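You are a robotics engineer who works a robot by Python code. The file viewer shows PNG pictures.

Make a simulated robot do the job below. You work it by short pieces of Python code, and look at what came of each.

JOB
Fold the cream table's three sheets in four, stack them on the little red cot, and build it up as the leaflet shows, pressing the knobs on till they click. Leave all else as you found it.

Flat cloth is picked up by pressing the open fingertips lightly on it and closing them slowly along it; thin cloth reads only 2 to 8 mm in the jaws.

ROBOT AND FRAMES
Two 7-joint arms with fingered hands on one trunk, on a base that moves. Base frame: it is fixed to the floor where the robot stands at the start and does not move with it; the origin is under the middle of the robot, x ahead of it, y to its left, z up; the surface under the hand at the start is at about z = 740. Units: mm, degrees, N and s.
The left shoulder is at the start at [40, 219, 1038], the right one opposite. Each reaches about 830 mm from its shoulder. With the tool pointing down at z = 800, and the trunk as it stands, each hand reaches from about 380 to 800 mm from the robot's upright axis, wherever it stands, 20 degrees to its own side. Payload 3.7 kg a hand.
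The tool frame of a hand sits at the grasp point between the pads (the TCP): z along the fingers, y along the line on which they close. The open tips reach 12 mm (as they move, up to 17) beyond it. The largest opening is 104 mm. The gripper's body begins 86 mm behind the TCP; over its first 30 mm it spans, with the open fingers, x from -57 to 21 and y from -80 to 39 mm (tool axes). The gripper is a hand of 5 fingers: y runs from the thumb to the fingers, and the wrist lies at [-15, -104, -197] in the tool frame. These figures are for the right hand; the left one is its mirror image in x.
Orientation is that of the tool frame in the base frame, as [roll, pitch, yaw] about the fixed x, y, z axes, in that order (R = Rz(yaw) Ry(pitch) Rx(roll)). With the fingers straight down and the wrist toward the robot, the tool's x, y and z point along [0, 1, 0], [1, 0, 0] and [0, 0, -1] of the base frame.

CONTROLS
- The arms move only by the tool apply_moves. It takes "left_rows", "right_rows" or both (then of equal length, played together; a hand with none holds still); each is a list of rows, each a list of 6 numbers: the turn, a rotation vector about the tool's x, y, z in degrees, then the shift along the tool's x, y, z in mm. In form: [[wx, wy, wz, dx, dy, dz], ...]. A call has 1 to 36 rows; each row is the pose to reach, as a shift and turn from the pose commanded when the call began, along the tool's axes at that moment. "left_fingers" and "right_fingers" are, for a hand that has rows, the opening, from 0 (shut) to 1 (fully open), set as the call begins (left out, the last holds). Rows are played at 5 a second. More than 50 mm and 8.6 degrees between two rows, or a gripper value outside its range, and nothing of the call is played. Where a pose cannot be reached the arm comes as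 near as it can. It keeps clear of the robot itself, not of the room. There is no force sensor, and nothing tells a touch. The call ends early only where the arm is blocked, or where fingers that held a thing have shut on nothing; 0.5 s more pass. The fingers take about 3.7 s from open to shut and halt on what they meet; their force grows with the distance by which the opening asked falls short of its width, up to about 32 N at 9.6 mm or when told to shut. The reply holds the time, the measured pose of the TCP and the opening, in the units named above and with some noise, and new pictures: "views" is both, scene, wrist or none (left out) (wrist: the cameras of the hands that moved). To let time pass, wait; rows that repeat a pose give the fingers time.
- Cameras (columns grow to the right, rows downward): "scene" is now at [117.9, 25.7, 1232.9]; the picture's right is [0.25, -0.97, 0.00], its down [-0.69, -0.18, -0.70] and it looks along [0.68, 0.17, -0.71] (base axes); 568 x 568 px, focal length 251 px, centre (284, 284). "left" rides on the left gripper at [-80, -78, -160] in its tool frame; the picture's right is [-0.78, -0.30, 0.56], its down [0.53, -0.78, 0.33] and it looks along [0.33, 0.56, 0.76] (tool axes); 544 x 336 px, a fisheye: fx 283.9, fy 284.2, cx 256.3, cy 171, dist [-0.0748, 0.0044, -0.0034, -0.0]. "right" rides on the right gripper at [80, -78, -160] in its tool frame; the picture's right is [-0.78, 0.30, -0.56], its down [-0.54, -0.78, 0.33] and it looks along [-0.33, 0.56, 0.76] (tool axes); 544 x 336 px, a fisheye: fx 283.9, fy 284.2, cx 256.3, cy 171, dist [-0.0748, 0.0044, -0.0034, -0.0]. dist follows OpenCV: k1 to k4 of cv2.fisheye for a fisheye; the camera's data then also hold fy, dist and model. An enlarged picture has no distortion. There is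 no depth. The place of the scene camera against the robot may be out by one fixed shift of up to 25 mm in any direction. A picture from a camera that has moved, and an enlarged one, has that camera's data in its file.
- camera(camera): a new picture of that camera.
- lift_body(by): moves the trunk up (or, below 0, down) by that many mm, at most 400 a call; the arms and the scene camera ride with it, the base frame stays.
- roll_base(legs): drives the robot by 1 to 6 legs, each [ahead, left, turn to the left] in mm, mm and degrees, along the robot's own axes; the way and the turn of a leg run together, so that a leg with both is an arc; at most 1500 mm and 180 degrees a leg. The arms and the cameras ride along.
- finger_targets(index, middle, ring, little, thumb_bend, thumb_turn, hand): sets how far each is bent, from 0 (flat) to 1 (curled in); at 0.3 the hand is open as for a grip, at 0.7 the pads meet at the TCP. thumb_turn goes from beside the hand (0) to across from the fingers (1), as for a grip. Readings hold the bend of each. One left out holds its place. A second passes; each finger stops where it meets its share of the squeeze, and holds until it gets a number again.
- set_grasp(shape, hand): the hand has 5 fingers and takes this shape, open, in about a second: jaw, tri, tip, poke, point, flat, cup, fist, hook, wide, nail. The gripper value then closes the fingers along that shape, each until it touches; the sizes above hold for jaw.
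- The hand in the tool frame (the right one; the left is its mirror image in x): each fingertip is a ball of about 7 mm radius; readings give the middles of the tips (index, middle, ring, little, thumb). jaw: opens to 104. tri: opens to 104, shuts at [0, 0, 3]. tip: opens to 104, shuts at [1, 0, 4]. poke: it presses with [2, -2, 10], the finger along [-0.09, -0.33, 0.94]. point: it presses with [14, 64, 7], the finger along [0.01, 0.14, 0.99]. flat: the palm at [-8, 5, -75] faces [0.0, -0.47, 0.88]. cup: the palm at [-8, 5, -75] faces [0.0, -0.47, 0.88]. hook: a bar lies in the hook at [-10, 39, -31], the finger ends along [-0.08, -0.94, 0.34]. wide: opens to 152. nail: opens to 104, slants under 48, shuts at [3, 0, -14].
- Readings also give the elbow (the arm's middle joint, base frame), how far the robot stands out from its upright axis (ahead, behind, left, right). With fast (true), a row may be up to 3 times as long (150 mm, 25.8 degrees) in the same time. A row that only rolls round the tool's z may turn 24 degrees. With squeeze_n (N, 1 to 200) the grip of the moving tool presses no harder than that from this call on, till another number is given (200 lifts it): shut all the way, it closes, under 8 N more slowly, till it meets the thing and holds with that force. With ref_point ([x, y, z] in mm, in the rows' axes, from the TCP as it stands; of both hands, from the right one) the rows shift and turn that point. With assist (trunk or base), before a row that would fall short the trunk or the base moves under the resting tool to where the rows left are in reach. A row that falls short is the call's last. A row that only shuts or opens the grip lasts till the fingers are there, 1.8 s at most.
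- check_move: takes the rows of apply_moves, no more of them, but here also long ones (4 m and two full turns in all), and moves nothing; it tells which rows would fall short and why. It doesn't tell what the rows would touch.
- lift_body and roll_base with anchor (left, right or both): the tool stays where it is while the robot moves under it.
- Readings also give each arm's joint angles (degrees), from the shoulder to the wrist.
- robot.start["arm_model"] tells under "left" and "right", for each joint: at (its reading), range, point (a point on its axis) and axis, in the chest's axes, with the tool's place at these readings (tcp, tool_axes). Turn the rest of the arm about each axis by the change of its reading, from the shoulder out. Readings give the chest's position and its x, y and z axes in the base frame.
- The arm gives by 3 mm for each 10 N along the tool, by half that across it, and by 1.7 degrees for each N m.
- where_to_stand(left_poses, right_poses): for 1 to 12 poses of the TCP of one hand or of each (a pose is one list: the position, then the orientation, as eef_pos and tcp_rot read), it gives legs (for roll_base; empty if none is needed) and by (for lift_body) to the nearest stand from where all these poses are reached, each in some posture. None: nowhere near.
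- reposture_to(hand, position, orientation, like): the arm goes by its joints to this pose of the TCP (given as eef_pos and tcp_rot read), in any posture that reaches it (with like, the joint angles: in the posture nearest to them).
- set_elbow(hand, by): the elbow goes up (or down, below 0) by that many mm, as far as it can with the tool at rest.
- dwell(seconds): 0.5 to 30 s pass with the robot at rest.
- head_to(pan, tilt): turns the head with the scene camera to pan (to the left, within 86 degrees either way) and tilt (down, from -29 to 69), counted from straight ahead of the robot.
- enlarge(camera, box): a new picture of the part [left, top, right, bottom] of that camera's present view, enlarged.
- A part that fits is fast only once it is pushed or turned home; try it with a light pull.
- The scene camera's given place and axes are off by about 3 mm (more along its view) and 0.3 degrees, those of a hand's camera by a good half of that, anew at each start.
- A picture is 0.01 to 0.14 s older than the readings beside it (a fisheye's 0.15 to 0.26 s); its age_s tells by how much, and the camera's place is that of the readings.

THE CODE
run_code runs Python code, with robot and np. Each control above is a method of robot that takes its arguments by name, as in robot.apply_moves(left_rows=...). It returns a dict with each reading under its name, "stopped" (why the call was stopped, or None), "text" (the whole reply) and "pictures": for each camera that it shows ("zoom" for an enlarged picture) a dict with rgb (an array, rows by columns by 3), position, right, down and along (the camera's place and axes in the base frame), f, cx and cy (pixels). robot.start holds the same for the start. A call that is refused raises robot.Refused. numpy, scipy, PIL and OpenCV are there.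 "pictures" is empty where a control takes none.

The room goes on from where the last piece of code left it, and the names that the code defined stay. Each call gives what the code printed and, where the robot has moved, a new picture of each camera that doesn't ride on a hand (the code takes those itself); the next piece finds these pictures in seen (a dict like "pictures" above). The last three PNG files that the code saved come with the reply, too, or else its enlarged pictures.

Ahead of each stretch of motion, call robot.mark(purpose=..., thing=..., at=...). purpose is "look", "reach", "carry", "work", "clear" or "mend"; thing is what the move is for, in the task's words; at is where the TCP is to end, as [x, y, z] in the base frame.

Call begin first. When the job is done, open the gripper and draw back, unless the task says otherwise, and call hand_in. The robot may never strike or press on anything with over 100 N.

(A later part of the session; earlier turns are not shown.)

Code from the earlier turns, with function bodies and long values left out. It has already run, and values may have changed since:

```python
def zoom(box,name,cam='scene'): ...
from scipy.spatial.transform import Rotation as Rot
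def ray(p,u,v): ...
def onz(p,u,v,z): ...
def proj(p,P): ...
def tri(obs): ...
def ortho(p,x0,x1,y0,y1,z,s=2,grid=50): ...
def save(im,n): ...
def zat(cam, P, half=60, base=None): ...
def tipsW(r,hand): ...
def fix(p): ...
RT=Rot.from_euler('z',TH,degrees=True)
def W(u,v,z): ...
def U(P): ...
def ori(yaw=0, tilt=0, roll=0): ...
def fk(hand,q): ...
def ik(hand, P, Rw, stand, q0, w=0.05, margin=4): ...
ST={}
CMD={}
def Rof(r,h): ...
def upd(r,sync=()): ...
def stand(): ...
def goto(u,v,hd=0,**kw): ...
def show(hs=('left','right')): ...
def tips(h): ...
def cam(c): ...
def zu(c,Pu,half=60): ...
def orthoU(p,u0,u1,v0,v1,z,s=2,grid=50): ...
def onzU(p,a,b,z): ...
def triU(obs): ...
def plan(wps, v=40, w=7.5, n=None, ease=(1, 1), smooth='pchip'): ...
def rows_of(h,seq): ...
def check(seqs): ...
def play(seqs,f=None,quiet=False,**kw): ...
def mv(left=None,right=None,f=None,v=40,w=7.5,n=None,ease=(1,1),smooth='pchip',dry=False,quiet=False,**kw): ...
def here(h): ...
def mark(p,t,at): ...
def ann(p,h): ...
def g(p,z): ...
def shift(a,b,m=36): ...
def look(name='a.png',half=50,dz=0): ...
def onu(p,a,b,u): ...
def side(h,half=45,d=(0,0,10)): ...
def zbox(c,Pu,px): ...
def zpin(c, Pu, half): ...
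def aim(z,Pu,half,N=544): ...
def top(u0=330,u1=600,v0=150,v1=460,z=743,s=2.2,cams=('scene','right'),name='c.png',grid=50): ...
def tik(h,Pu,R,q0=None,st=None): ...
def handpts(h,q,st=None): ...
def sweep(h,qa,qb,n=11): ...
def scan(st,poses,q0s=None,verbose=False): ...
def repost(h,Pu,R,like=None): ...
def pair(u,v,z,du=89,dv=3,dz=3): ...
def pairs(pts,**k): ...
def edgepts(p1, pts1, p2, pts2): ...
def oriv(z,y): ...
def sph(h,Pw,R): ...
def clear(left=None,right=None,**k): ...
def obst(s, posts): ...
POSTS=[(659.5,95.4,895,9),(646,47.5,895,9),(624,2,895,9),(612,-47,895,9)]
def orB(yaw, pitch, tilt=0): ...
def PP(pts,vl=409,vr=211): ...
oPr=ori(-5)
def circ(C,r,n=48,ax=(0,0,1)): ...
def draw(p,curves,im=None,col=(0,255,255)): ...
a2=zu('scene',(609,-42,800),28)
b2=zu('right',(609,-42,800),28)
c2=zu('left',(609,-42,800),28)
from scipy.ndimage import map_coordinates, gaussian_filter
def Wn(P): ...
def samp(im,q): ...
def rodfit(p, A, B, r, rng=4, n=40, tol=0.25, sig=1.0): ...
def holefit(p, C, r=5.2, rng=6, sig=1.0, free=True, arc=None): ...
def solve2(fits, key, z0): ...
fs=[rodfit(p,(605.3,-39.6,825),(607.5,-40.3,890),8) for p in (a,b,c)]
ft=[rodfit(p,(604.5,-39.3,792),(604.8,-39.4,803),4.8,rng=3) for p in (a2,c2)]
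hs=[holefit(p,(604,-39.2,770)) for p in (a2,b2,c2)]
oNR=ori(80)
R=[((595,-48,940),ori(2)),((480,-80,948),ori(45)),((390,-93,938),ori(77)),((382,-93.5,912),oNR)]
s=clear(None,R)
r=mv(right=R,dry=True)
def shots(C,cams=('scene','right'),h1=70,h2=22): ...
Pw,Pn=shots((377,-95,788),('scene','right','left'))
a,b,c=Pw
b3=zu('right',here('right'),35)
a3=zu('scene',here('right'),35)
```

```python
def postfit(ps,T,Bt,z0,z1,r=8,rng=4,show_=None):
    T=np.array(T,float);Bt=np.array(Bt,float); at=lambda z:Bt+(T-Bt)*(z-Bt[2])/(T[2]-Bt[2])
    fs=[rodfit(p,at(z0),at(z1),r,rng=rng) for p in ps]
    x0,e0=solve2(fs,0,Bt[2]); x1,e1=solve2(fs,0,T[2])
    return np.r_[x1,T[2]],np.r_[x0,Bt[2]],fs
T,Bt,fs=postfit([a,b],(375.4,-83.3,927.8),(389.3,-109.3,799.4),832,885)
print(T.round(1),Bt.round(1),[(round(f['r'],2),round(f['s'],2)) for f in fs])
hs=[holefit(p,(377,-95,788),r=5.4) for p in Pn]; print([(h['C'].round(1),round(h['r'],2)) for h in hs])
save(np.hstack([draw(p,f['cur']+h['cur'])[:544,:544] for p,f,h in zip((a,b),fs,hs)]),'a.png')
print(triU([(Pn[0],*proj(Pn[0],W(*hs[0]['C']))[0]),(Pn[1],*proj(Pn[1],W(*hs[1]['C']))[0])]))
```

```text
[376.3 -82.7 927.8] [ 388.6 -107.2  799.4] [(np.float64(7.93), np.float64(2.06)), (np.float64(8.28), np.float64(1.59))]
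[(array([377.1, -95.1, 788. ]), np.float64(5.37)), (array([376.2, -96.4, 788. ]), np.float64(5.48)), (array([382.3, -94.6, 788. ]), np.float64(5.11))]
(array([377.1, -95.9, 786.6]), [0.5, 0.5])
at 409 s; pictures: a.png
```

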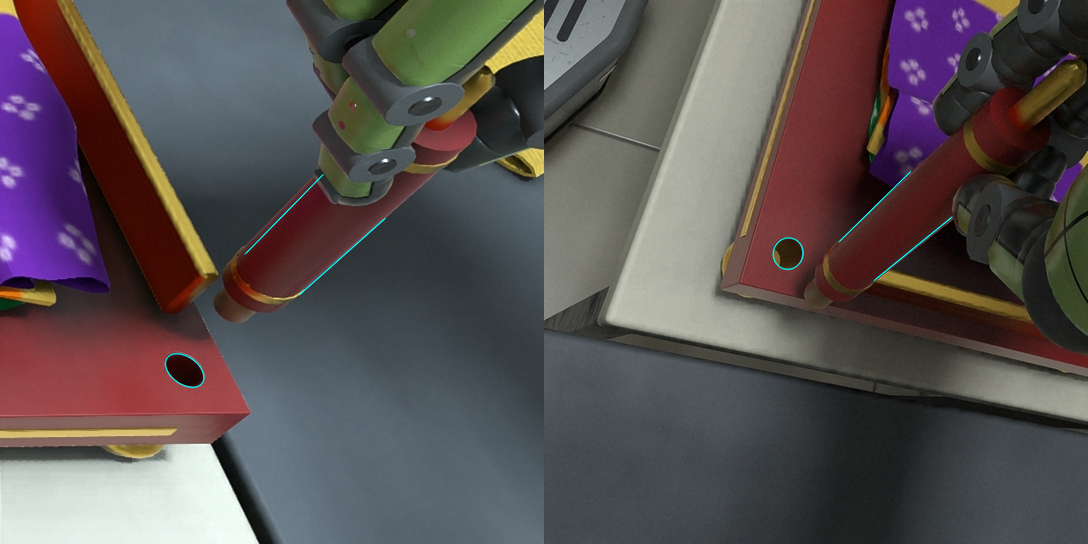

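```python
def measured(h):
    return np.array(U(ST[h+'_eef_pos'])),Rot.from_euler('xyz',ST[h+'_tcp_rot'],degrees=True)
def upright(h,T,Bt,target,gain=1.0):
    # commanded pose that stands the held rod (Bt->T) upright with its foot at target
    P=np.array(U(CMD[h][0])); R_=CMD[h][1]; ax=(T-Bt)/np.linalg.norm(T-Bt); k=np.cross(ax,[0,0,1.]); ang=np.arcsin(np.linalg.norm(k))*gain
    Q=Rot.from_rotvec(k/(np.linalg.norm(k)+1e-9)*ang)
    return np.array(target)+Q.apply(P-Bt), RT*Q*RT.inv()*R_
P_,R_=upright('right',T,Bt,(376.8,-95.8,794))
print(P_.round(1)); r=mv(right=[(P_,R_)],dry=True)
assert 'every row' in r['text']
mark('mend','post: stand it upright over the near right hole',P_)
mv(right=[(P_,R_)],w=5,f=0,squeeze_n=10)
print(ST['right_fingertips'],ST['right_bend'])
Pw,Pn=shots((377,-95,788))
save(np.hstack([p['rgb'][:544,:544] for p in Pw]),'a.png'); save(np.hstack([p['rgb'][:544,:544] for p in Pn]),'b.png')
```

```text
[ 380.9 -103.4  907.3]
4 rows
every row is in reach
right fingertips at the last pose, as now bent (base frame): [[379.0, -42.0, 906.0], [399.0, -59.0, 906.0], [422.0, -77.0, 967.0], [434.0, -79.0, 970.0], [390.0, -64.0, 905.0]]
right tcp [ 380.8 -103.7  907. ] err [-0.1 -0.2 -0.3] 0.2 w 3.2 q [ 81.  93. -72. 112. 137. -80. -60.] elb [ 112. -317. 1043.]
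t 411.0 stopped None chest [  71.3  218.6 1036.7]
[[11.9, 14.9, 5.7], [-10.5, 2.5, 1.4], [-25.9, -3.8, -65.3], [-36.9, -4.7, -70.5], [-1.6, -7.0, 2.3]] [0.6, 0.72, 1.0, 1.0, 0.68, 1.0]
at 411 s; pictures: scene, a.png, b.png
```

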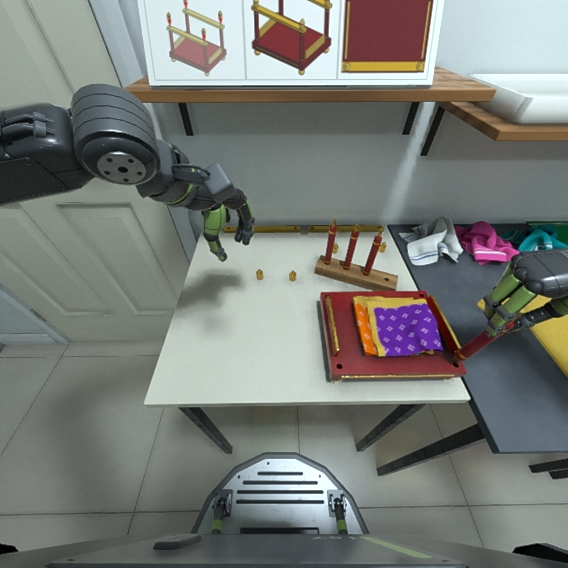

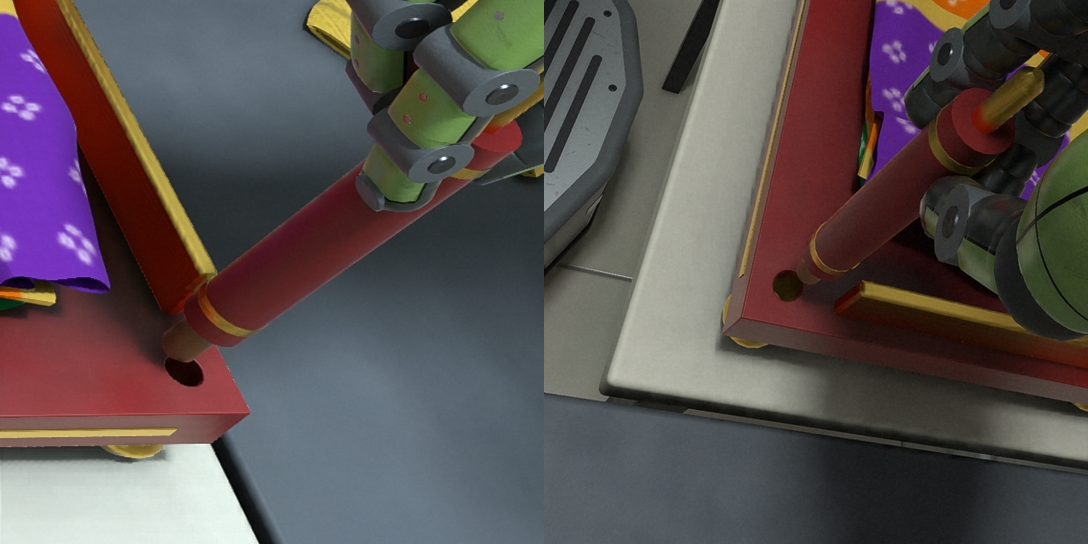

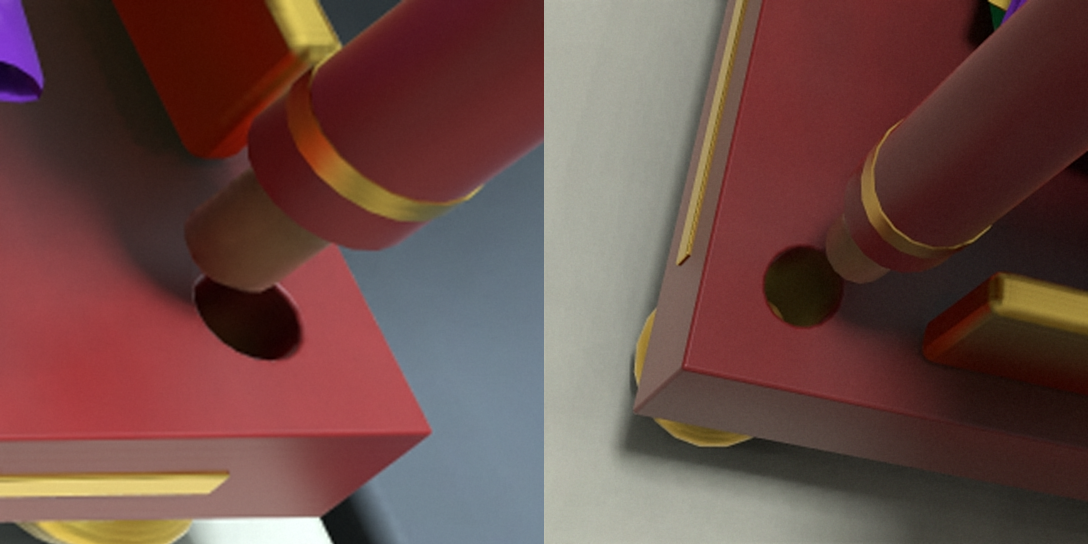

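```python
a,b=Pw
print(triU([(a,496,140),(b,985-544,120)]),triU([(Pn[0],236,250),(Pn[1],853-544,255)]))
T,Bt,fs=postfit([a,b],triU([(a,496,140),(b,985-544,120)])[0],triU([(Pn[0],236,250),(Pn[1],853-544,255)])[0],826,882)
print(T.round(1),Bt.round(1),[(round(f['r'],2),round(f['s'],2)) for f in fs],np.degrees((T-Bt)[:2]/(T-Bt)[2]).round(1))
hs=[holefit(p,(377,-95,788),r=5.4,rng=3) for p in Pn]; print([(h['C'].round(1),round(h['r'],2)) for h in hs])
def rodc(T,Bt,L0,r):
    ax=(T-Bt)/np.linalg.norm(T-Bt); return circ(Bt+ax*L0,r,ax=ax)
save(np.hstack([draw(p,f['cur']+h['cur'])[:544,:544] for p,f,h in zip((a,b),fs,hs)]),'a.png')
save(np.hstack([draw(p,h['cur']+[rodc(T,Bt,0,4.8),rodc(T,Bt,20,8)])[:544,:544] for p,h in zip(Pn,hs)]),'b.png')
```

```text
(array([375.2, -98.5, 924.2]), [2.1, 2.1]) (array([381.3, -92.7, 794.1]), [0.3, 0.3])
[377.9 -96.9 924.2] [381.7 -92.1 794.1] [(np.float64(8.01), np.float64(2.01)), (np.float64(8.16), np.float64(1.49))] [-1.7 -2.1]
[(array([377., -95., 788.]), np.float64(5.3)), (array([376.7, -96.3, 788. ]), np.float64(5.57))]
at 411 s; pictures: a.png, b.png
```

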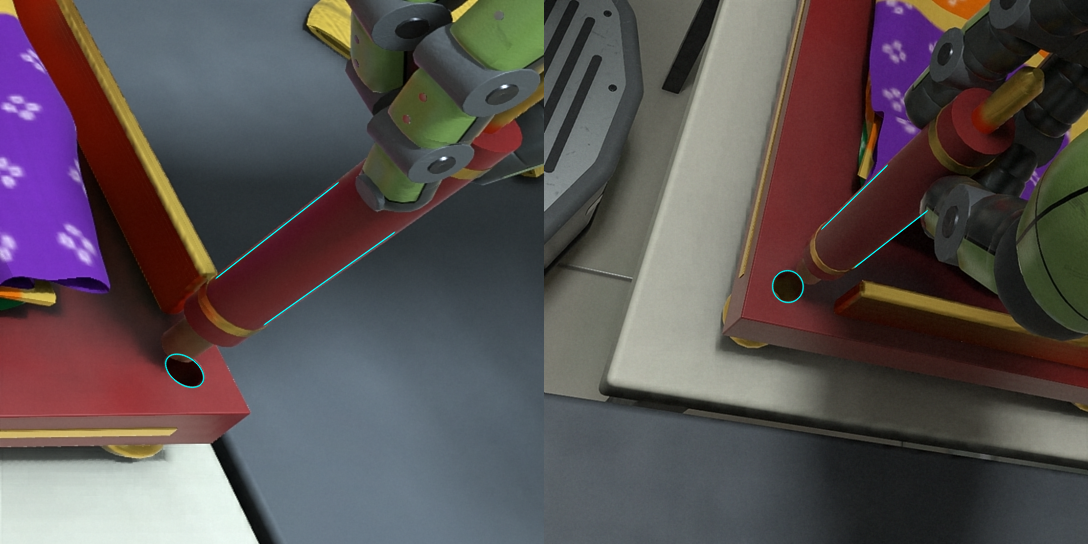

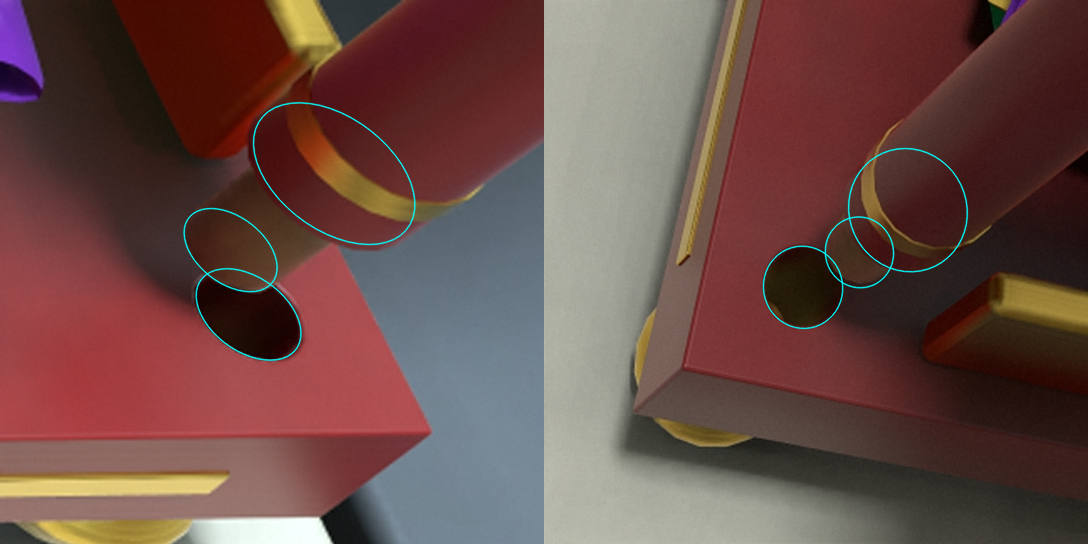

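```python
def holesolve(fs,hs):
    M=np.array([f['n'][:2] for f in fs]); y=np.array([f['n'][:2]@h['C'][:2] for f,h in zip(fs,hs)]); return np.linalg.lstsq(M,y,rcond=None)[0]
H=holesolve(fs,hs); print(H)
P_,R_=upright('right',T,Bt,(H[0],H[1],791.5))
mv(right=[(P_,R_)],v=6,w=3)
print(ST['right_fingertips'])
def align(h,C,T,Bt,cams,z0=822,z1=880,hr=5.45):
    Pw,Pn=shots(C,cams)
    T,Bt,fs=postfit(Pw,T,Bt,z0,z1)
    ax=(T-Bt)/np.linalg.norm(T-Bt)
    hs=[holefit(p,C,r=hr,rng=2.5,free=False,arc=lambda e,p=p:e[:,:2]@((np.array(C)-U(p['position']))[:2]/np.linalg.norm((np.array(C)-U(p['position']))[:2]))<0.1) for p in Pn]
    ft=[rodfit(p,Bt+ax*1.5,Bt+ax*9,4.8,rng=1.6) for p in Pn]
    H=holesolve(fs,hs); x,_=solve2(ft,0,Bt[2]+5)
    print('top',T.round(1),'foot',Bt.round(1),'tenon',x.round(1),'hole',H.round(1),'tilt',np.degrees((T-Bt)[:2]/(T-Bt)[2]).round(1),[(round(f['r'],2),round(f['s'],1)) for f in fs+ft],[h['C'][:2].round(1) for h in hs])
    save(np.vstack([np.hstack([draw(p,f['cur']+h['cur'])[:544,:544] for p,f,h in zip(Pw,fs,hs)]),np.hstack([draw(p,h['cur']+f['cur']+[rodc(T,Bt,0,4.8),rodc(T,Bt,20,8)])[:544,:544] for p,h,f in zip(Pn,hs,ft)])]),'a.png')
    return T,Bt,H
T,Bt,H=align('right',(377,-95.6,788),(H[0],H[1],921.5),(H[0],H[1],791.5),('scene','right'))
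```

```text
[377.27393959 -95.51975169]
right tcp [ 380.2 -103.2  905.1] err [ 0.4 -0.5  0.1] 0.3 w 4.6 q [ 81.  92. -72. 112. 135. -81. -57.] elb [ 119. -317. 1042.]
t 412.1 stopped None chest [  71.4  218.5 1036.7]
[[11.8, 16.1, 5.3], [-10.5, 2.5, 1.4], [-25.9, -3.8, -65.3], [-36.9, -4.7, -70.5], [-1.5, -6.8, 1.8]]
top [377.3 -95.4 921.5] foot [377.7 -95.4 791.5] tenon [378.3 -96.1] hole [377.5 -95.9] tilt [-0.2 -0. ] [(np.float64(8.02), np.float64(2.0)), (np.float64(8.2), np.float64(1.5)), (np.float64(4.81), np.float64(2.4)), (np.float64(4.99), np.float64(1.4))] [array([377. , -95.1]), array([377. , -96.5])]
at 412 s; pictures: scene, a.png
```

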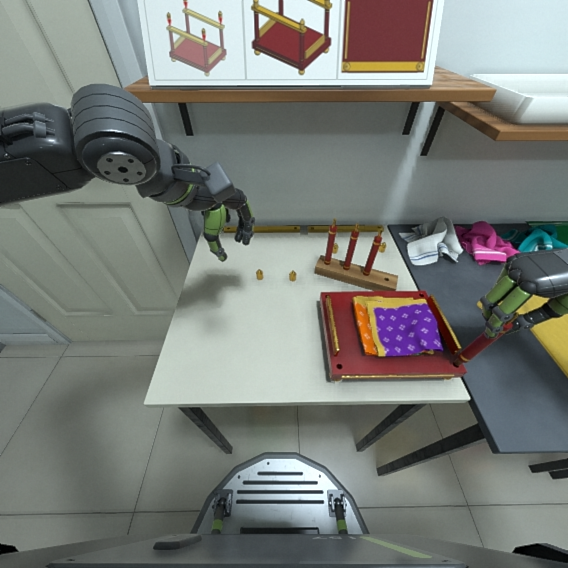

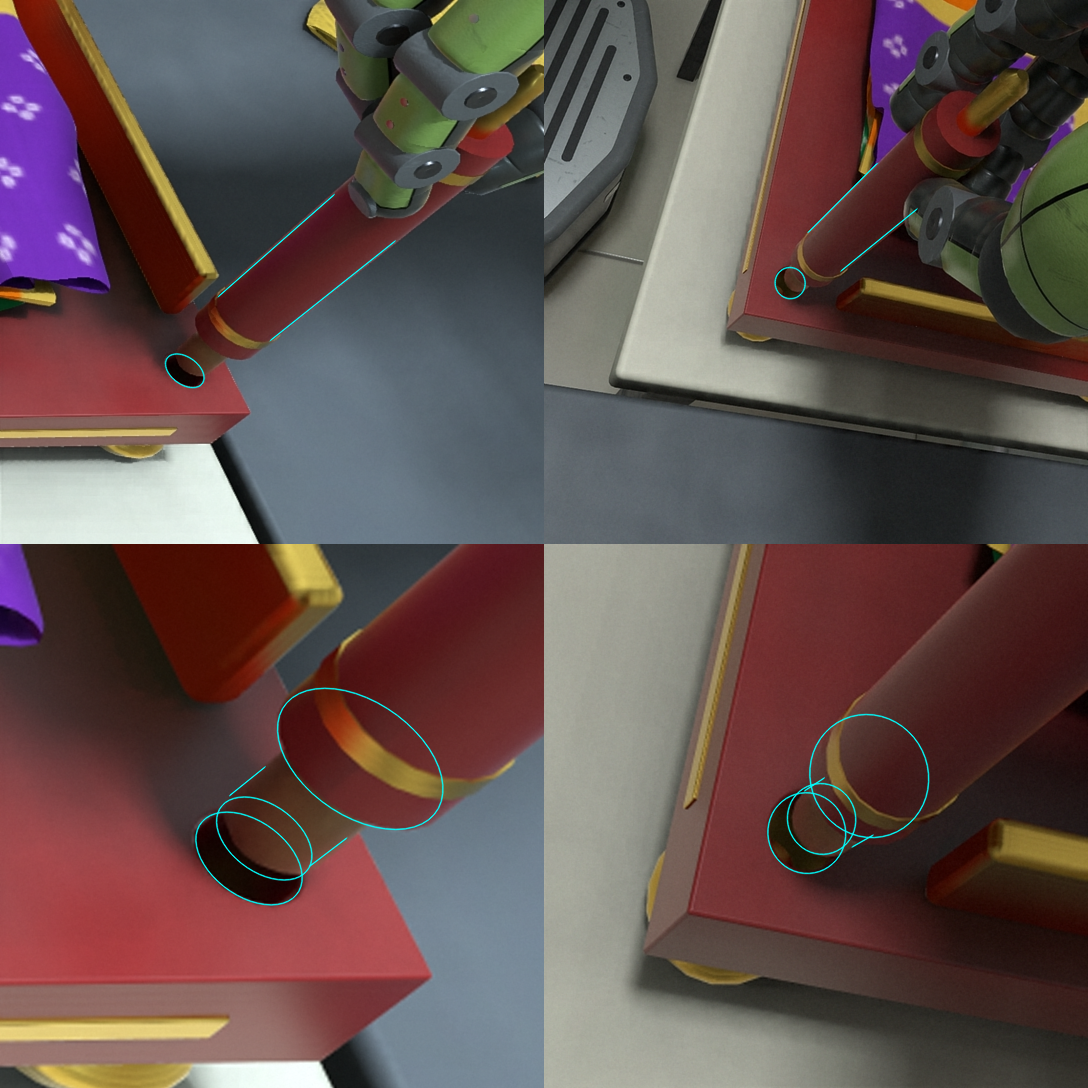

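```python
P0=np.array(U(CMD['right'][0]))+[-0.3,0,0]; R0_=CMD['right'][1]
mark('work','post: into the near right hole',P0+[0,0,-24])
mv(right=[(P0+[0,0,-12],R0_)],v=5)
Pw,Pn=shots((377,-95.6,788)); im1=np.hstack([p['rgb'][:544,:544] for p in Pn]); save(im1,'a.png')
```

```text
right tcp [ 378.9 -103.1  892.6] err [-0.6 -0.4 -0.4] 0.3 w 4.6 q [ 79.  92. -73. 112. 135. -79. -59.] elb [ 116. -317. 1042.]
t 413.4 stopped None chest [  71.3  218.6 1036.7]
at 413 s; pictures: scene, a.png
```

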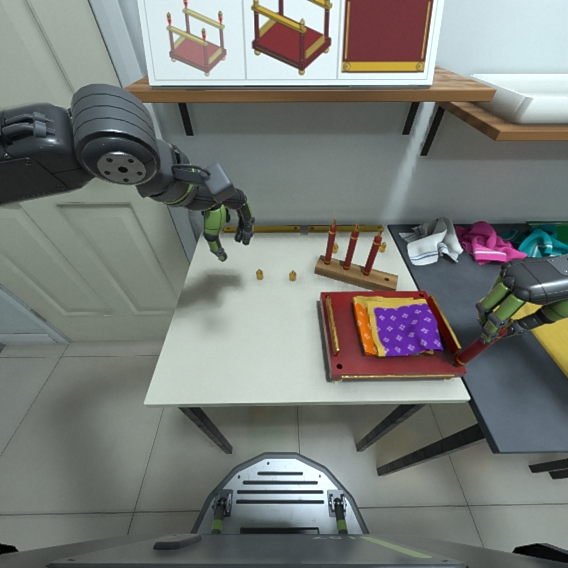

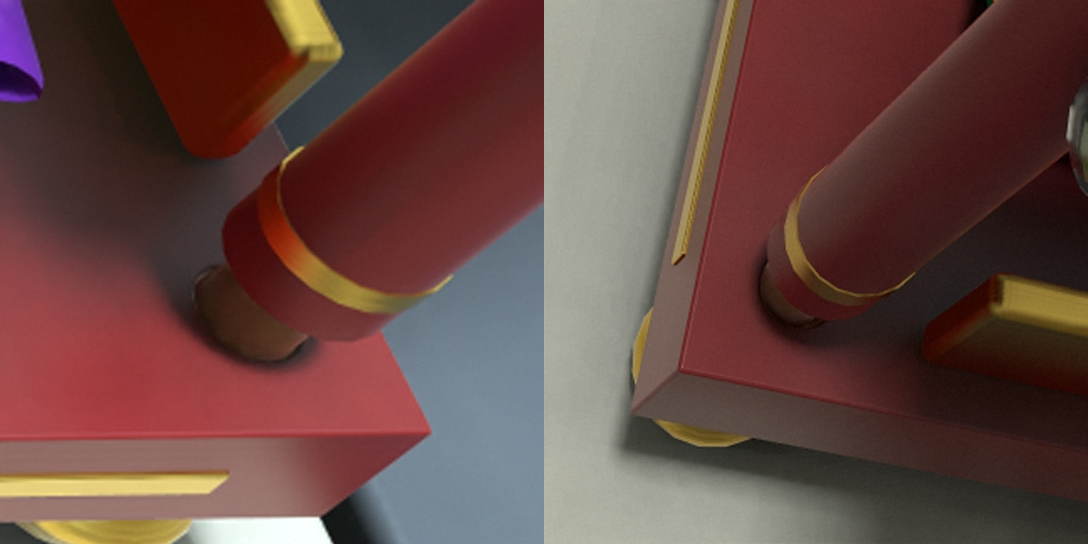

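```python
mv(right=[(P0+[0,0,-28],R0_)],v=6)
print(ST['right_fingertips'])
Pw,Pn=shots((377,-95.6,788)); cs=[circ((377.3,-95.6,788),8)]
save(np.vstack([np.hstack([p['rgb'][:544,:544] for p in Pw]),np.hstack([draw(p,cs)[:544,:544] for p in Pn])]),'a.png')
```

```text
right tcp [ 379.4 -102.4  879.7] err [-0.   0.3  2.7] 0.3 w 3.9 q [ 78.  92. -74. 112. 134. -77. -60.] elb [ 116. -318. 1041.]
t 414.8 stopped None chest [  70.9  219.  1036.7]
[[13.0, 15.9, 5.8], [-10.5, 2.5, 1.4], [-25.9, -3.8, -65.3], [-36.9, -4.7, -70.5], [-1.0, -6.8, 2.6]]
at 415 s; pictures: scene, a.png
```

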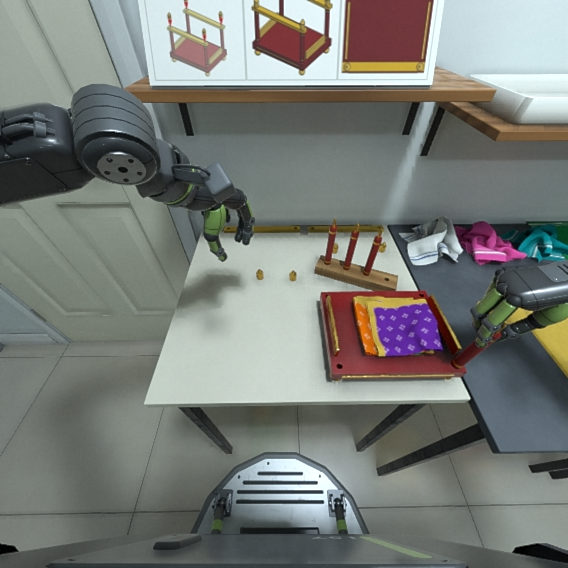

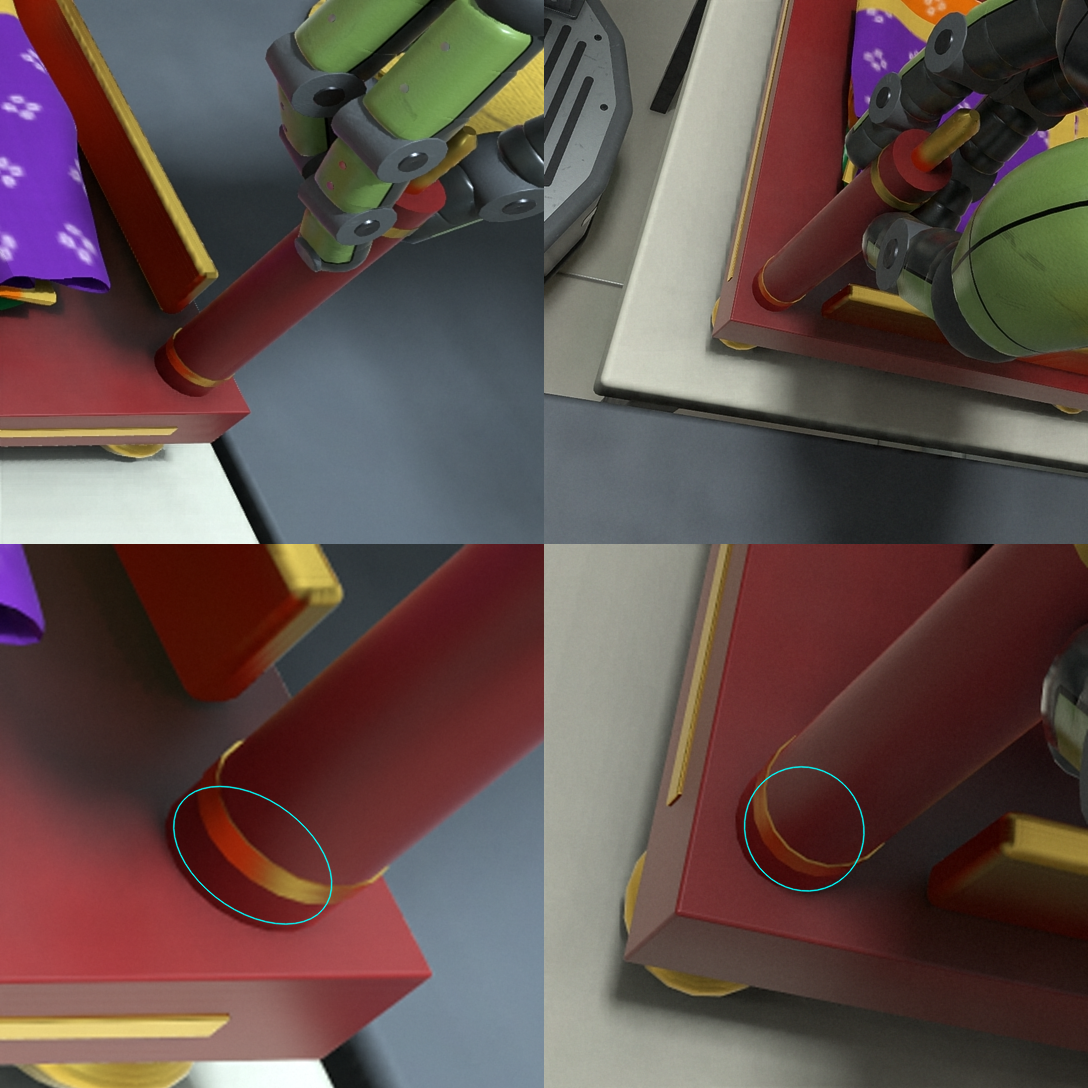

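```python
mv(right=[(P0+[0,0,-22],R0_)],v=4)
print(ST['right_fingertips'])
Pw,Pn=shots((377,-95.6,788))
save(np.hstack([draw(p,cs)[:544,:544] for p in Pn]),'a.png')
```

```text
right tcp [ 379.1 -102.8  882.6] err [-0.4 -0.1 -0.4] 0.3 w 3.9 q [ 78.  92. -74. 112. 134. -78. -60.] elb [ 116. -318. 1041.]
t 415.9 stopped None chest [  71.3  218.6 1036.7]
[[13.0, 15.9, 5.8], [-10.5, 2.5, 1.4], [-25.9, -3.8, -65.3], [-36.9, -4.7, -70.5], [-1.0, -6.8, 2.6]]
at 416 s; pictures: scene, a.png
```

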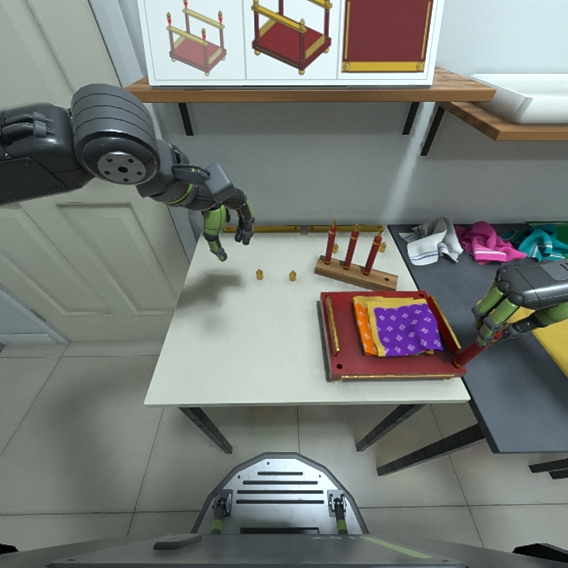

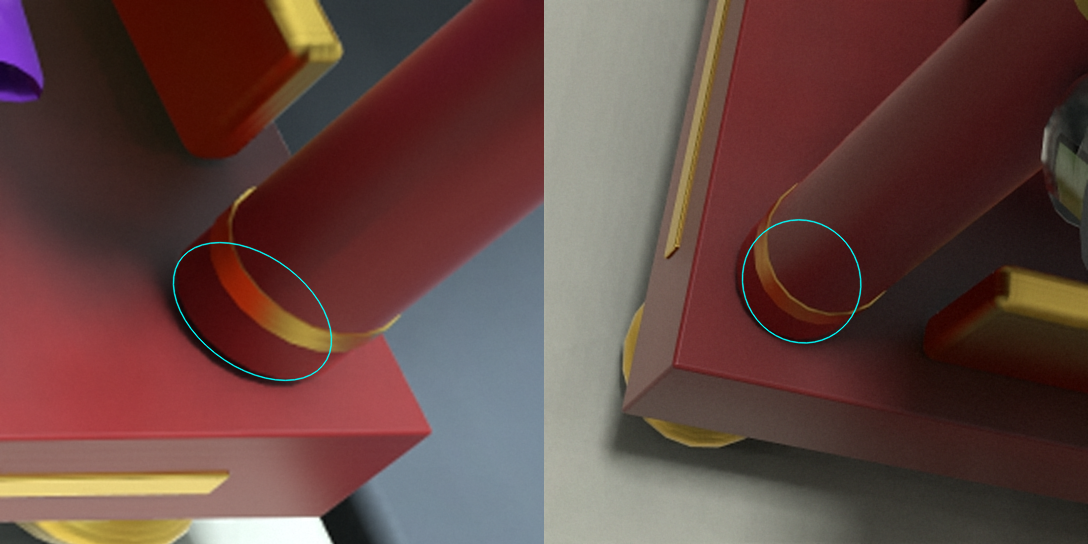

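```python
mv(right=[(P0+[0,0,-34],R0_)],v=6,f=0,squeeze_n=18)
print(ST['right_fingertips'])
Pw,Pn=shots((377,-95.6,788)); im1=np.hstack([draw(p,cs)[:544,:544] for p in Pn]); im0=np.hstack([p['rgb'][:544,:544] for p in Pw])
save(np.vstack([im0,im1]),'a.png')
```

```text
right tcp [ 379.5 -101.8  873.5] err [0.1 0.9 2.5] 0.4 w 2.5 q [ 77.  92. -74. 112. 134. -76. -61.] elb [ 116. -318. 1041.]
t 417.4 stopped None chest [  70.9  218.9 1036.7]
[[12.2, 14.0, 4.4], [-10.5, 2.5, 1.4], [-25.0, -3.7, -64.9], [-37.7, -6.1, -69.5], [-3.3, -6.5, 1.0]]
at 417 s; pictures: scene, a.png
```

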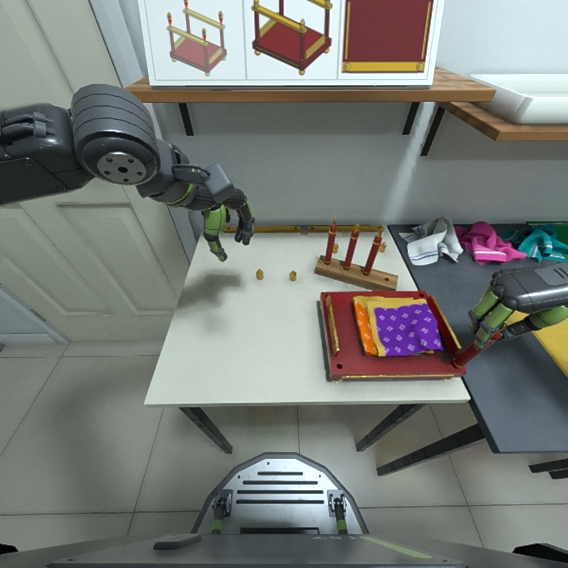

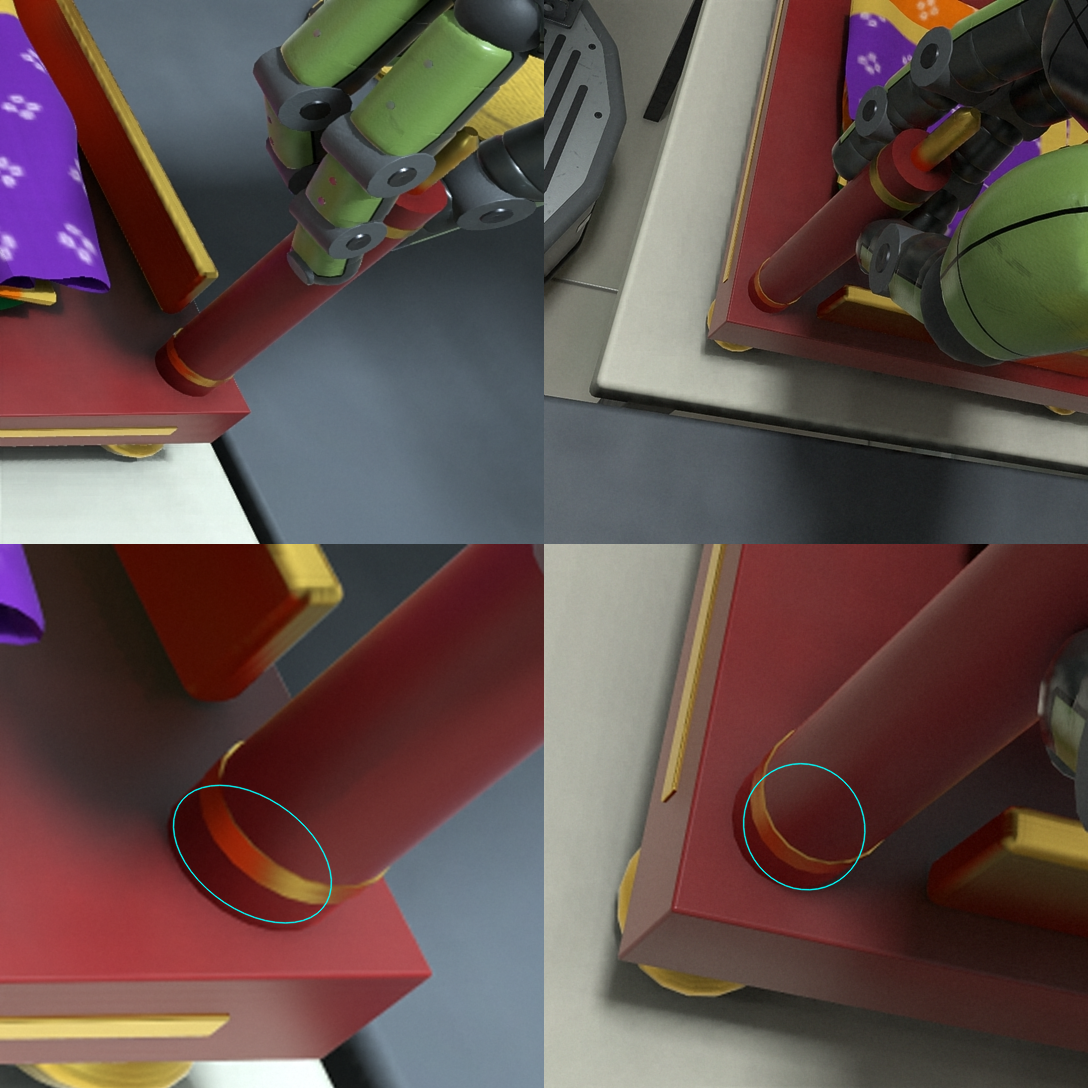

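```python
mark('clear','post (near right)',P0+[0,0,40])
mv(right=[(P0+[0,0,-31],R0_)],f=36,n=4,quiet=True,squeeze_n=200)
POSTS=[(656,99,895,9),(637,53.5,895,9),(621.8,6.9,895,9),(377.3,-95.6,913,9)]
R=[(P0+[0,0,15],R0_),(P0+[8,3,45],R0_),((490,-55,955),ori(40)),((618,5,932),oPr)]
s=clear(None,R); obst(s,POSTS); r=mv(right=R,dry=True)
assert 'every row' in r['text']
mv(right=R[:2],v=25,ease=(1,0),quiet=True)
mark('reach','post (second from the right)',(618,5,932))
mv(right=R[2:],ease=(0,1))
a=zu('scene',(635,45,850),80); b=zu('right',(628,25,870),55); c=zu('left',(635,45,850),80)
save(np.hstack([a['rgb'][:544,:544],b['rgb'],c['rgb']]),'a.png')
save(zu('scene',(377,-95,850),85)['rgb'],'b.png')
```

```text
hand-hand [336, 327, 315, 302, 295, 290, 287, 285, 276, 253, 229, 207, 189, 176, 170, 168, 165]
right posts [-16, -16, 11, 29, 42, 55, 65, 76, 91, 105, 88, 70, 54, 38, 23, 16, 14] shelf 39
17 rows
every row is in reach
right fingertips at the last pose, as now bent (base frame): [[638.0, 85.0, 928.0], [639.0, 67.0, 928.0], [607.0, 51.0, 987.0], [606.0, 40.0, 994.0], [588.0, 75.0, 929.0]]
right tcp [617.8   4.2 932.1] err [-0.2 -0.8  0.1] 0.1 w 37.5 q [ 92.  48. -75. 103.  63. -86.  57.] elb [ 336. -222. 1049.]
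t 424.2 stopped None chest [  72.1  219.3 1036.3]
at 424 s; pictures: scene, a.png, b.png
```

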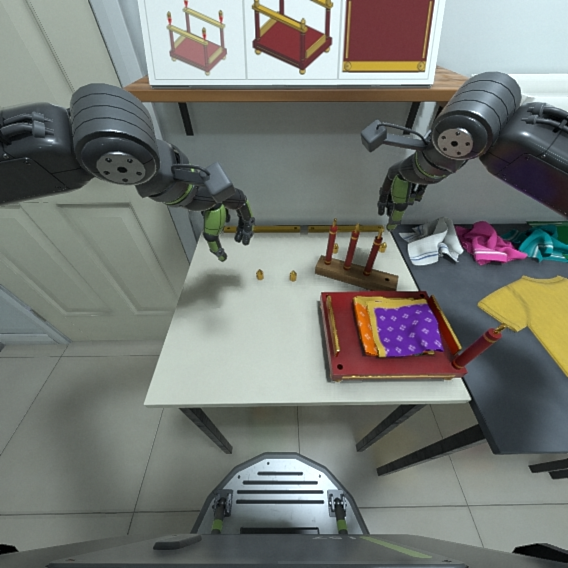

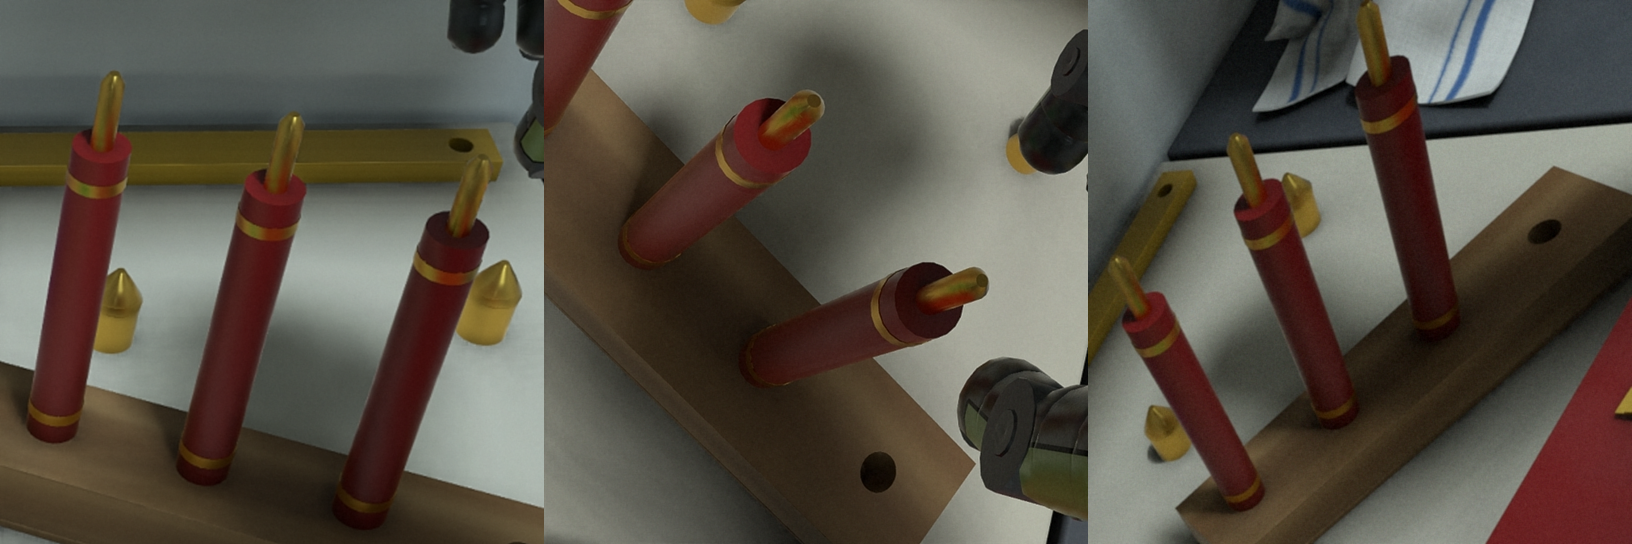

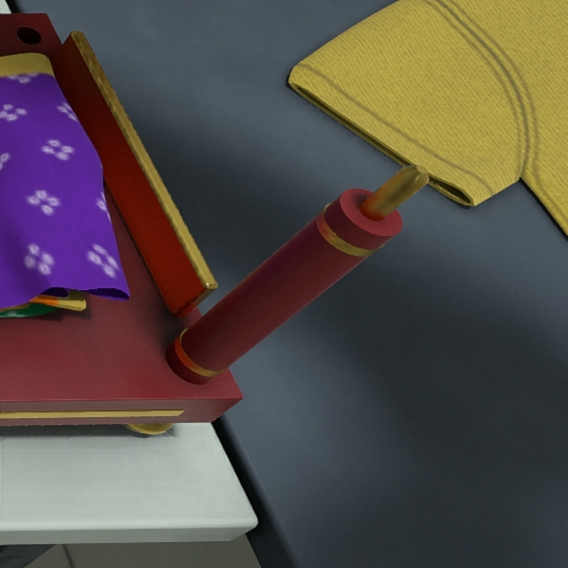

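```python
hf=holefit(b,onzU(b,384,300,880.6),r=8,rng=2); print(hf['C'],hf['r'],triU([(a,458,231),(b,*proj(b,W(*hf['C']))[0])]))
G=hf['C'].copy(); G[2]=864
yv=(RT.inv()*oPr).apply([0,1,0]); xv=(RT.inv()*oPr).apply([1,0,0]); G=G-yv*1.0+xv*0.3
print(G)
mark('reach','post (second from the right)',G)
mv(right=[(G+[0,0,41],oPr),(G,oPr)],v=22,quiet=True)
b=zu('right',G,40); hf=holefit(b,hf['C'],r=8,rng=2); print(hf['C'],hf['r'],here('right'))
save(draw(b,hf['cur'],ann(b,'right')),'a.png')
```

```text
[620.80817219   6.28989184 880.6       ] 8.358379040342996 (array([621.1,   6.1, 879.8]), [0.2, 0.2])
[619.83812422   6.67590599 864.        ]
[620.73363965   7.9916701  880.6       ] 8.308300695386045 [619.83812422   6.67590599 864.        ]
at 426 s; pictures: scene, a.png
```

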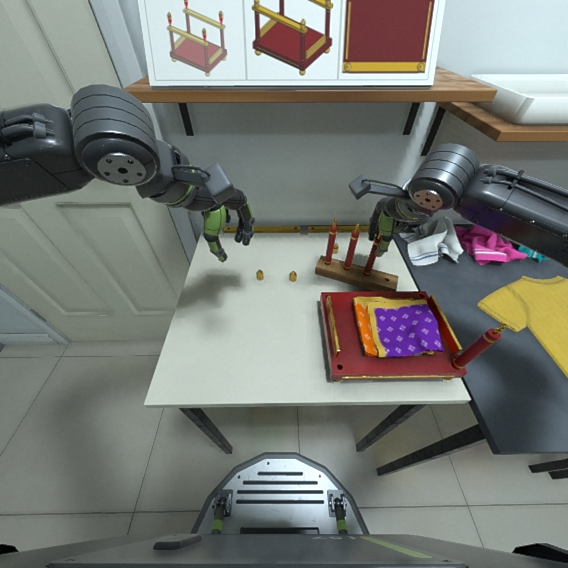

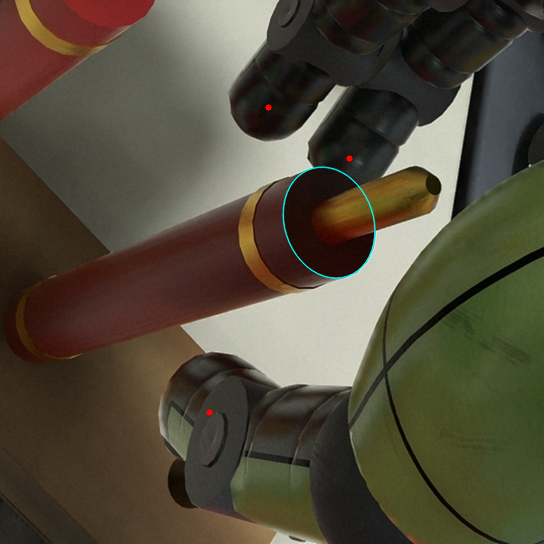

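```python
G=G+[0,2,0]
mv(right=[(G,oPr)],f=8,n=6,squeeze_n=200)
print(ST['right_fingertips'],ST['right_bend'])
b=zu('right',G+[0,0,-20],55); save(ann(b,'right'),'a.png')
```

```text
right tcp [619.6   7.8 863.7] err [-0.2 -0.8 -0.3] 0.1 w 12.7 q [ 85.  49. -78. 105.  56. -80.  61.] elb [ 332. -226. 1021.]
t 428.1 stopped None chest [  72.2  219.4 1037.3]
[[9.3, 12.6, 3.7], [-8.5, 10.5, 2.5], [-25.0, -5.8, -65.6], [-37.1, -5.7, -69.5], [1.0, -12.2, 2.5]] [0.66, 0.69, 1.0, 1.0, 0.65, 1.0]
at 428 s; pictures: scene, a.png
```

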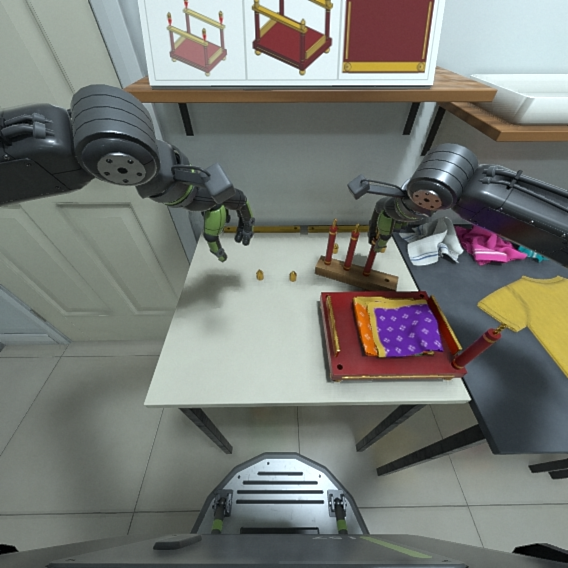

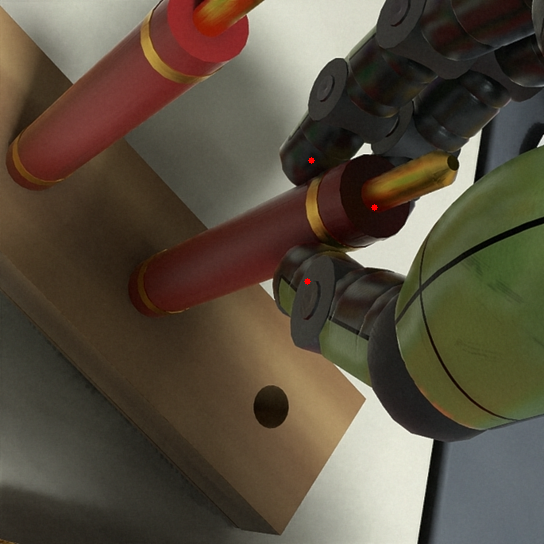

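```python
POSTS=[(656,99,895,9),(637,53.5,895,9),(377.3,-95.6,913,9)]
oFR=ori(72)
R=[(G+[0,0,42],oPr),((606,-12,938),ori(8)),((552,-78,938),ori(58)),((537,-93.5,911),oFR)]
s=clear(None,R); obst(s,POSTS); r=mv(right=R,dry=True)
assert 'every row' in r['text']
mark('carry','post: to the far right hole',(537,-93.5,911))
mv(right=R[:1],v=16,ease=(1,0),quiet=True)
mv(right=R[1:],v=30,ease=(0,1))
print(ST['right_fingertips'],ST['right_bend'])
Pw,Pn=shots((537,-93,788))
save(np.vstack([np.hstack([p['rgb'][:544,:544] for p in Pw]),np.hstack([p['rgb'][:544,:544] for p in Pn])]),'a.png')
```

```text
hand-hand [146, 153, 174, 188, 205, 225, 246, 269, 278, 283, 289, 294, 298, 300]
right posts [25, 25, 46, 62, 71, 79, 88, 96, 104, 112, 120, 123, 124, 125] shelf 36
14 rows
every row is in reach
right fingertips at the last pose, as now bent (base frame): [[538.0, -17.0, 907.0], [555.0, -23.0, 908.0], [568.0, -42.0, 976.0], [579.0, -45.0, 981.0], [542.0, -43.0, 909.0]]
right tcp [536.7 -94.1 910.6] err [-0.3 -0.6 -0.4] 0.1 w 13.8 q [ 80.  67. -63.  90. 114. -83. -47.] elb [ 251. -284. 1021.]
t 432.9 stopped None chest [  71.9  218.8 1036.6]
[[8.9, 13.0, 2.9], [-8.5, 10.5, 2.5], [-24.6, -5.1, -64.7], [-37.1, -5.7, -70.6], [0.3, -12.1, 1.7]] [0.66, 0.69, 1.0, 1.0, 0.65, 1.0]
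at 433 s; pictures: scene, a.png
```

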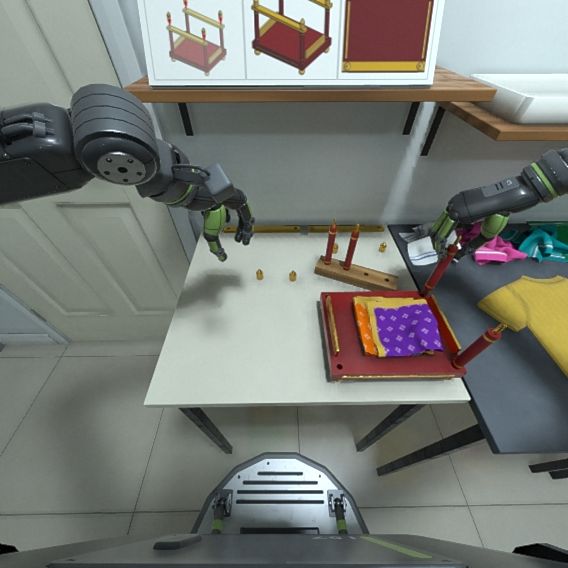

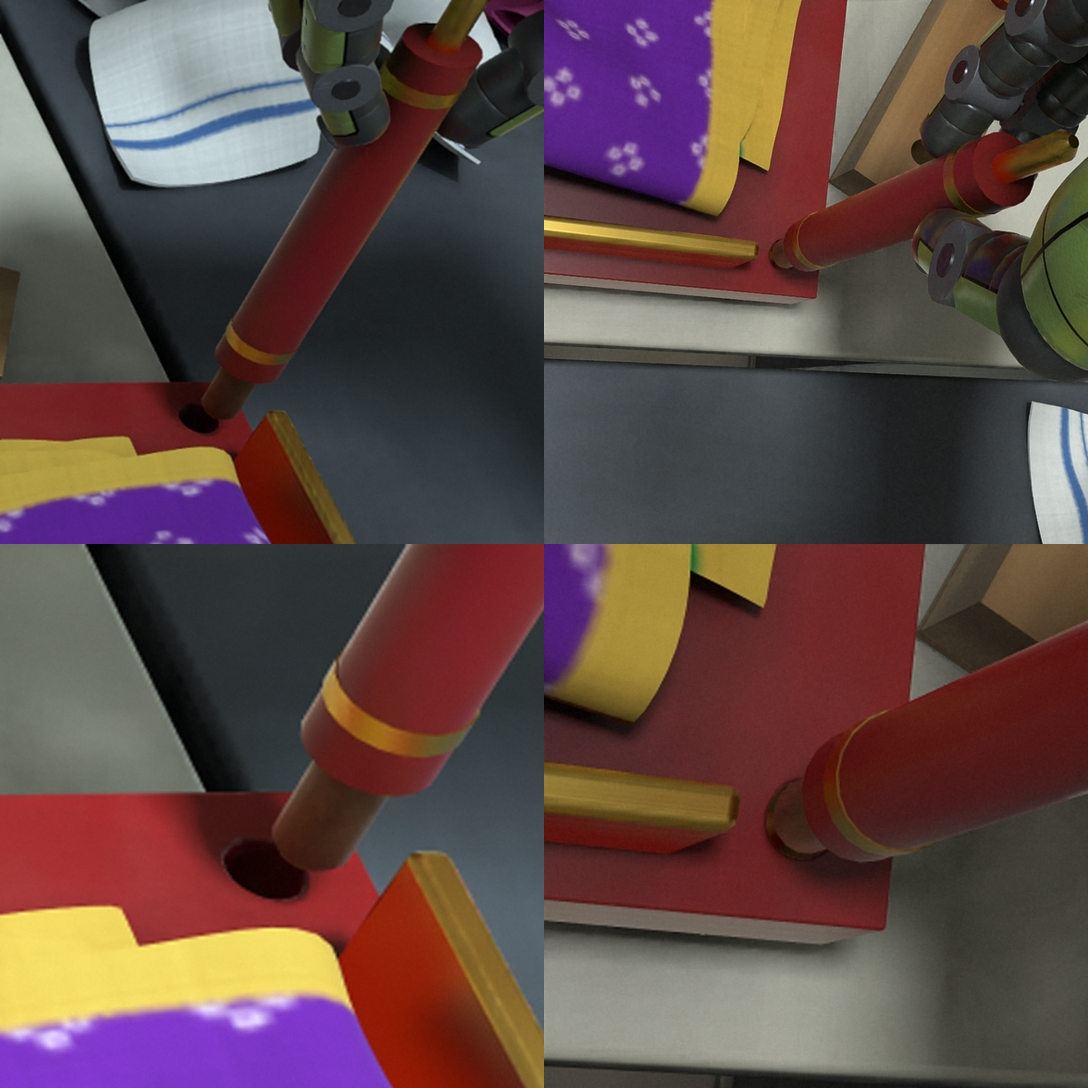

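```python
T0=triU([(Pw[0],441,46),(Pw[1],1003-544,169)])[0]; B0=triU([(Pn[0],310,843-544),(Pn[1],805-544,818-544)])[0]; print(T0,B0)
T,Bt,H=align('right',(537,-93,788),np.r_[T0[:2],927.3],np.r_[B0[:2],797.3],('scene','right'),826,885)
```

```text
[535.6 -92.6 926.7] [534.5 -94.6 796.6]
top [534.9 -92.6 927.3] foot [533.7 -94.6 797.3] tenon [534.5 -94.5] hole [536.7 -93. ] tilt [0.5 0.9] [(np.float64(8.23), np.float64(2.1)), (np.float64(8.32), np.float64(1.9)), (np.float64(4.85), np.float64(2.1)), (np.float64(4.95), np.float64(1.4))] [array([536.8, -93.1]), array([538.4, -92.1])]
at 433 s; pictures: a.png
```

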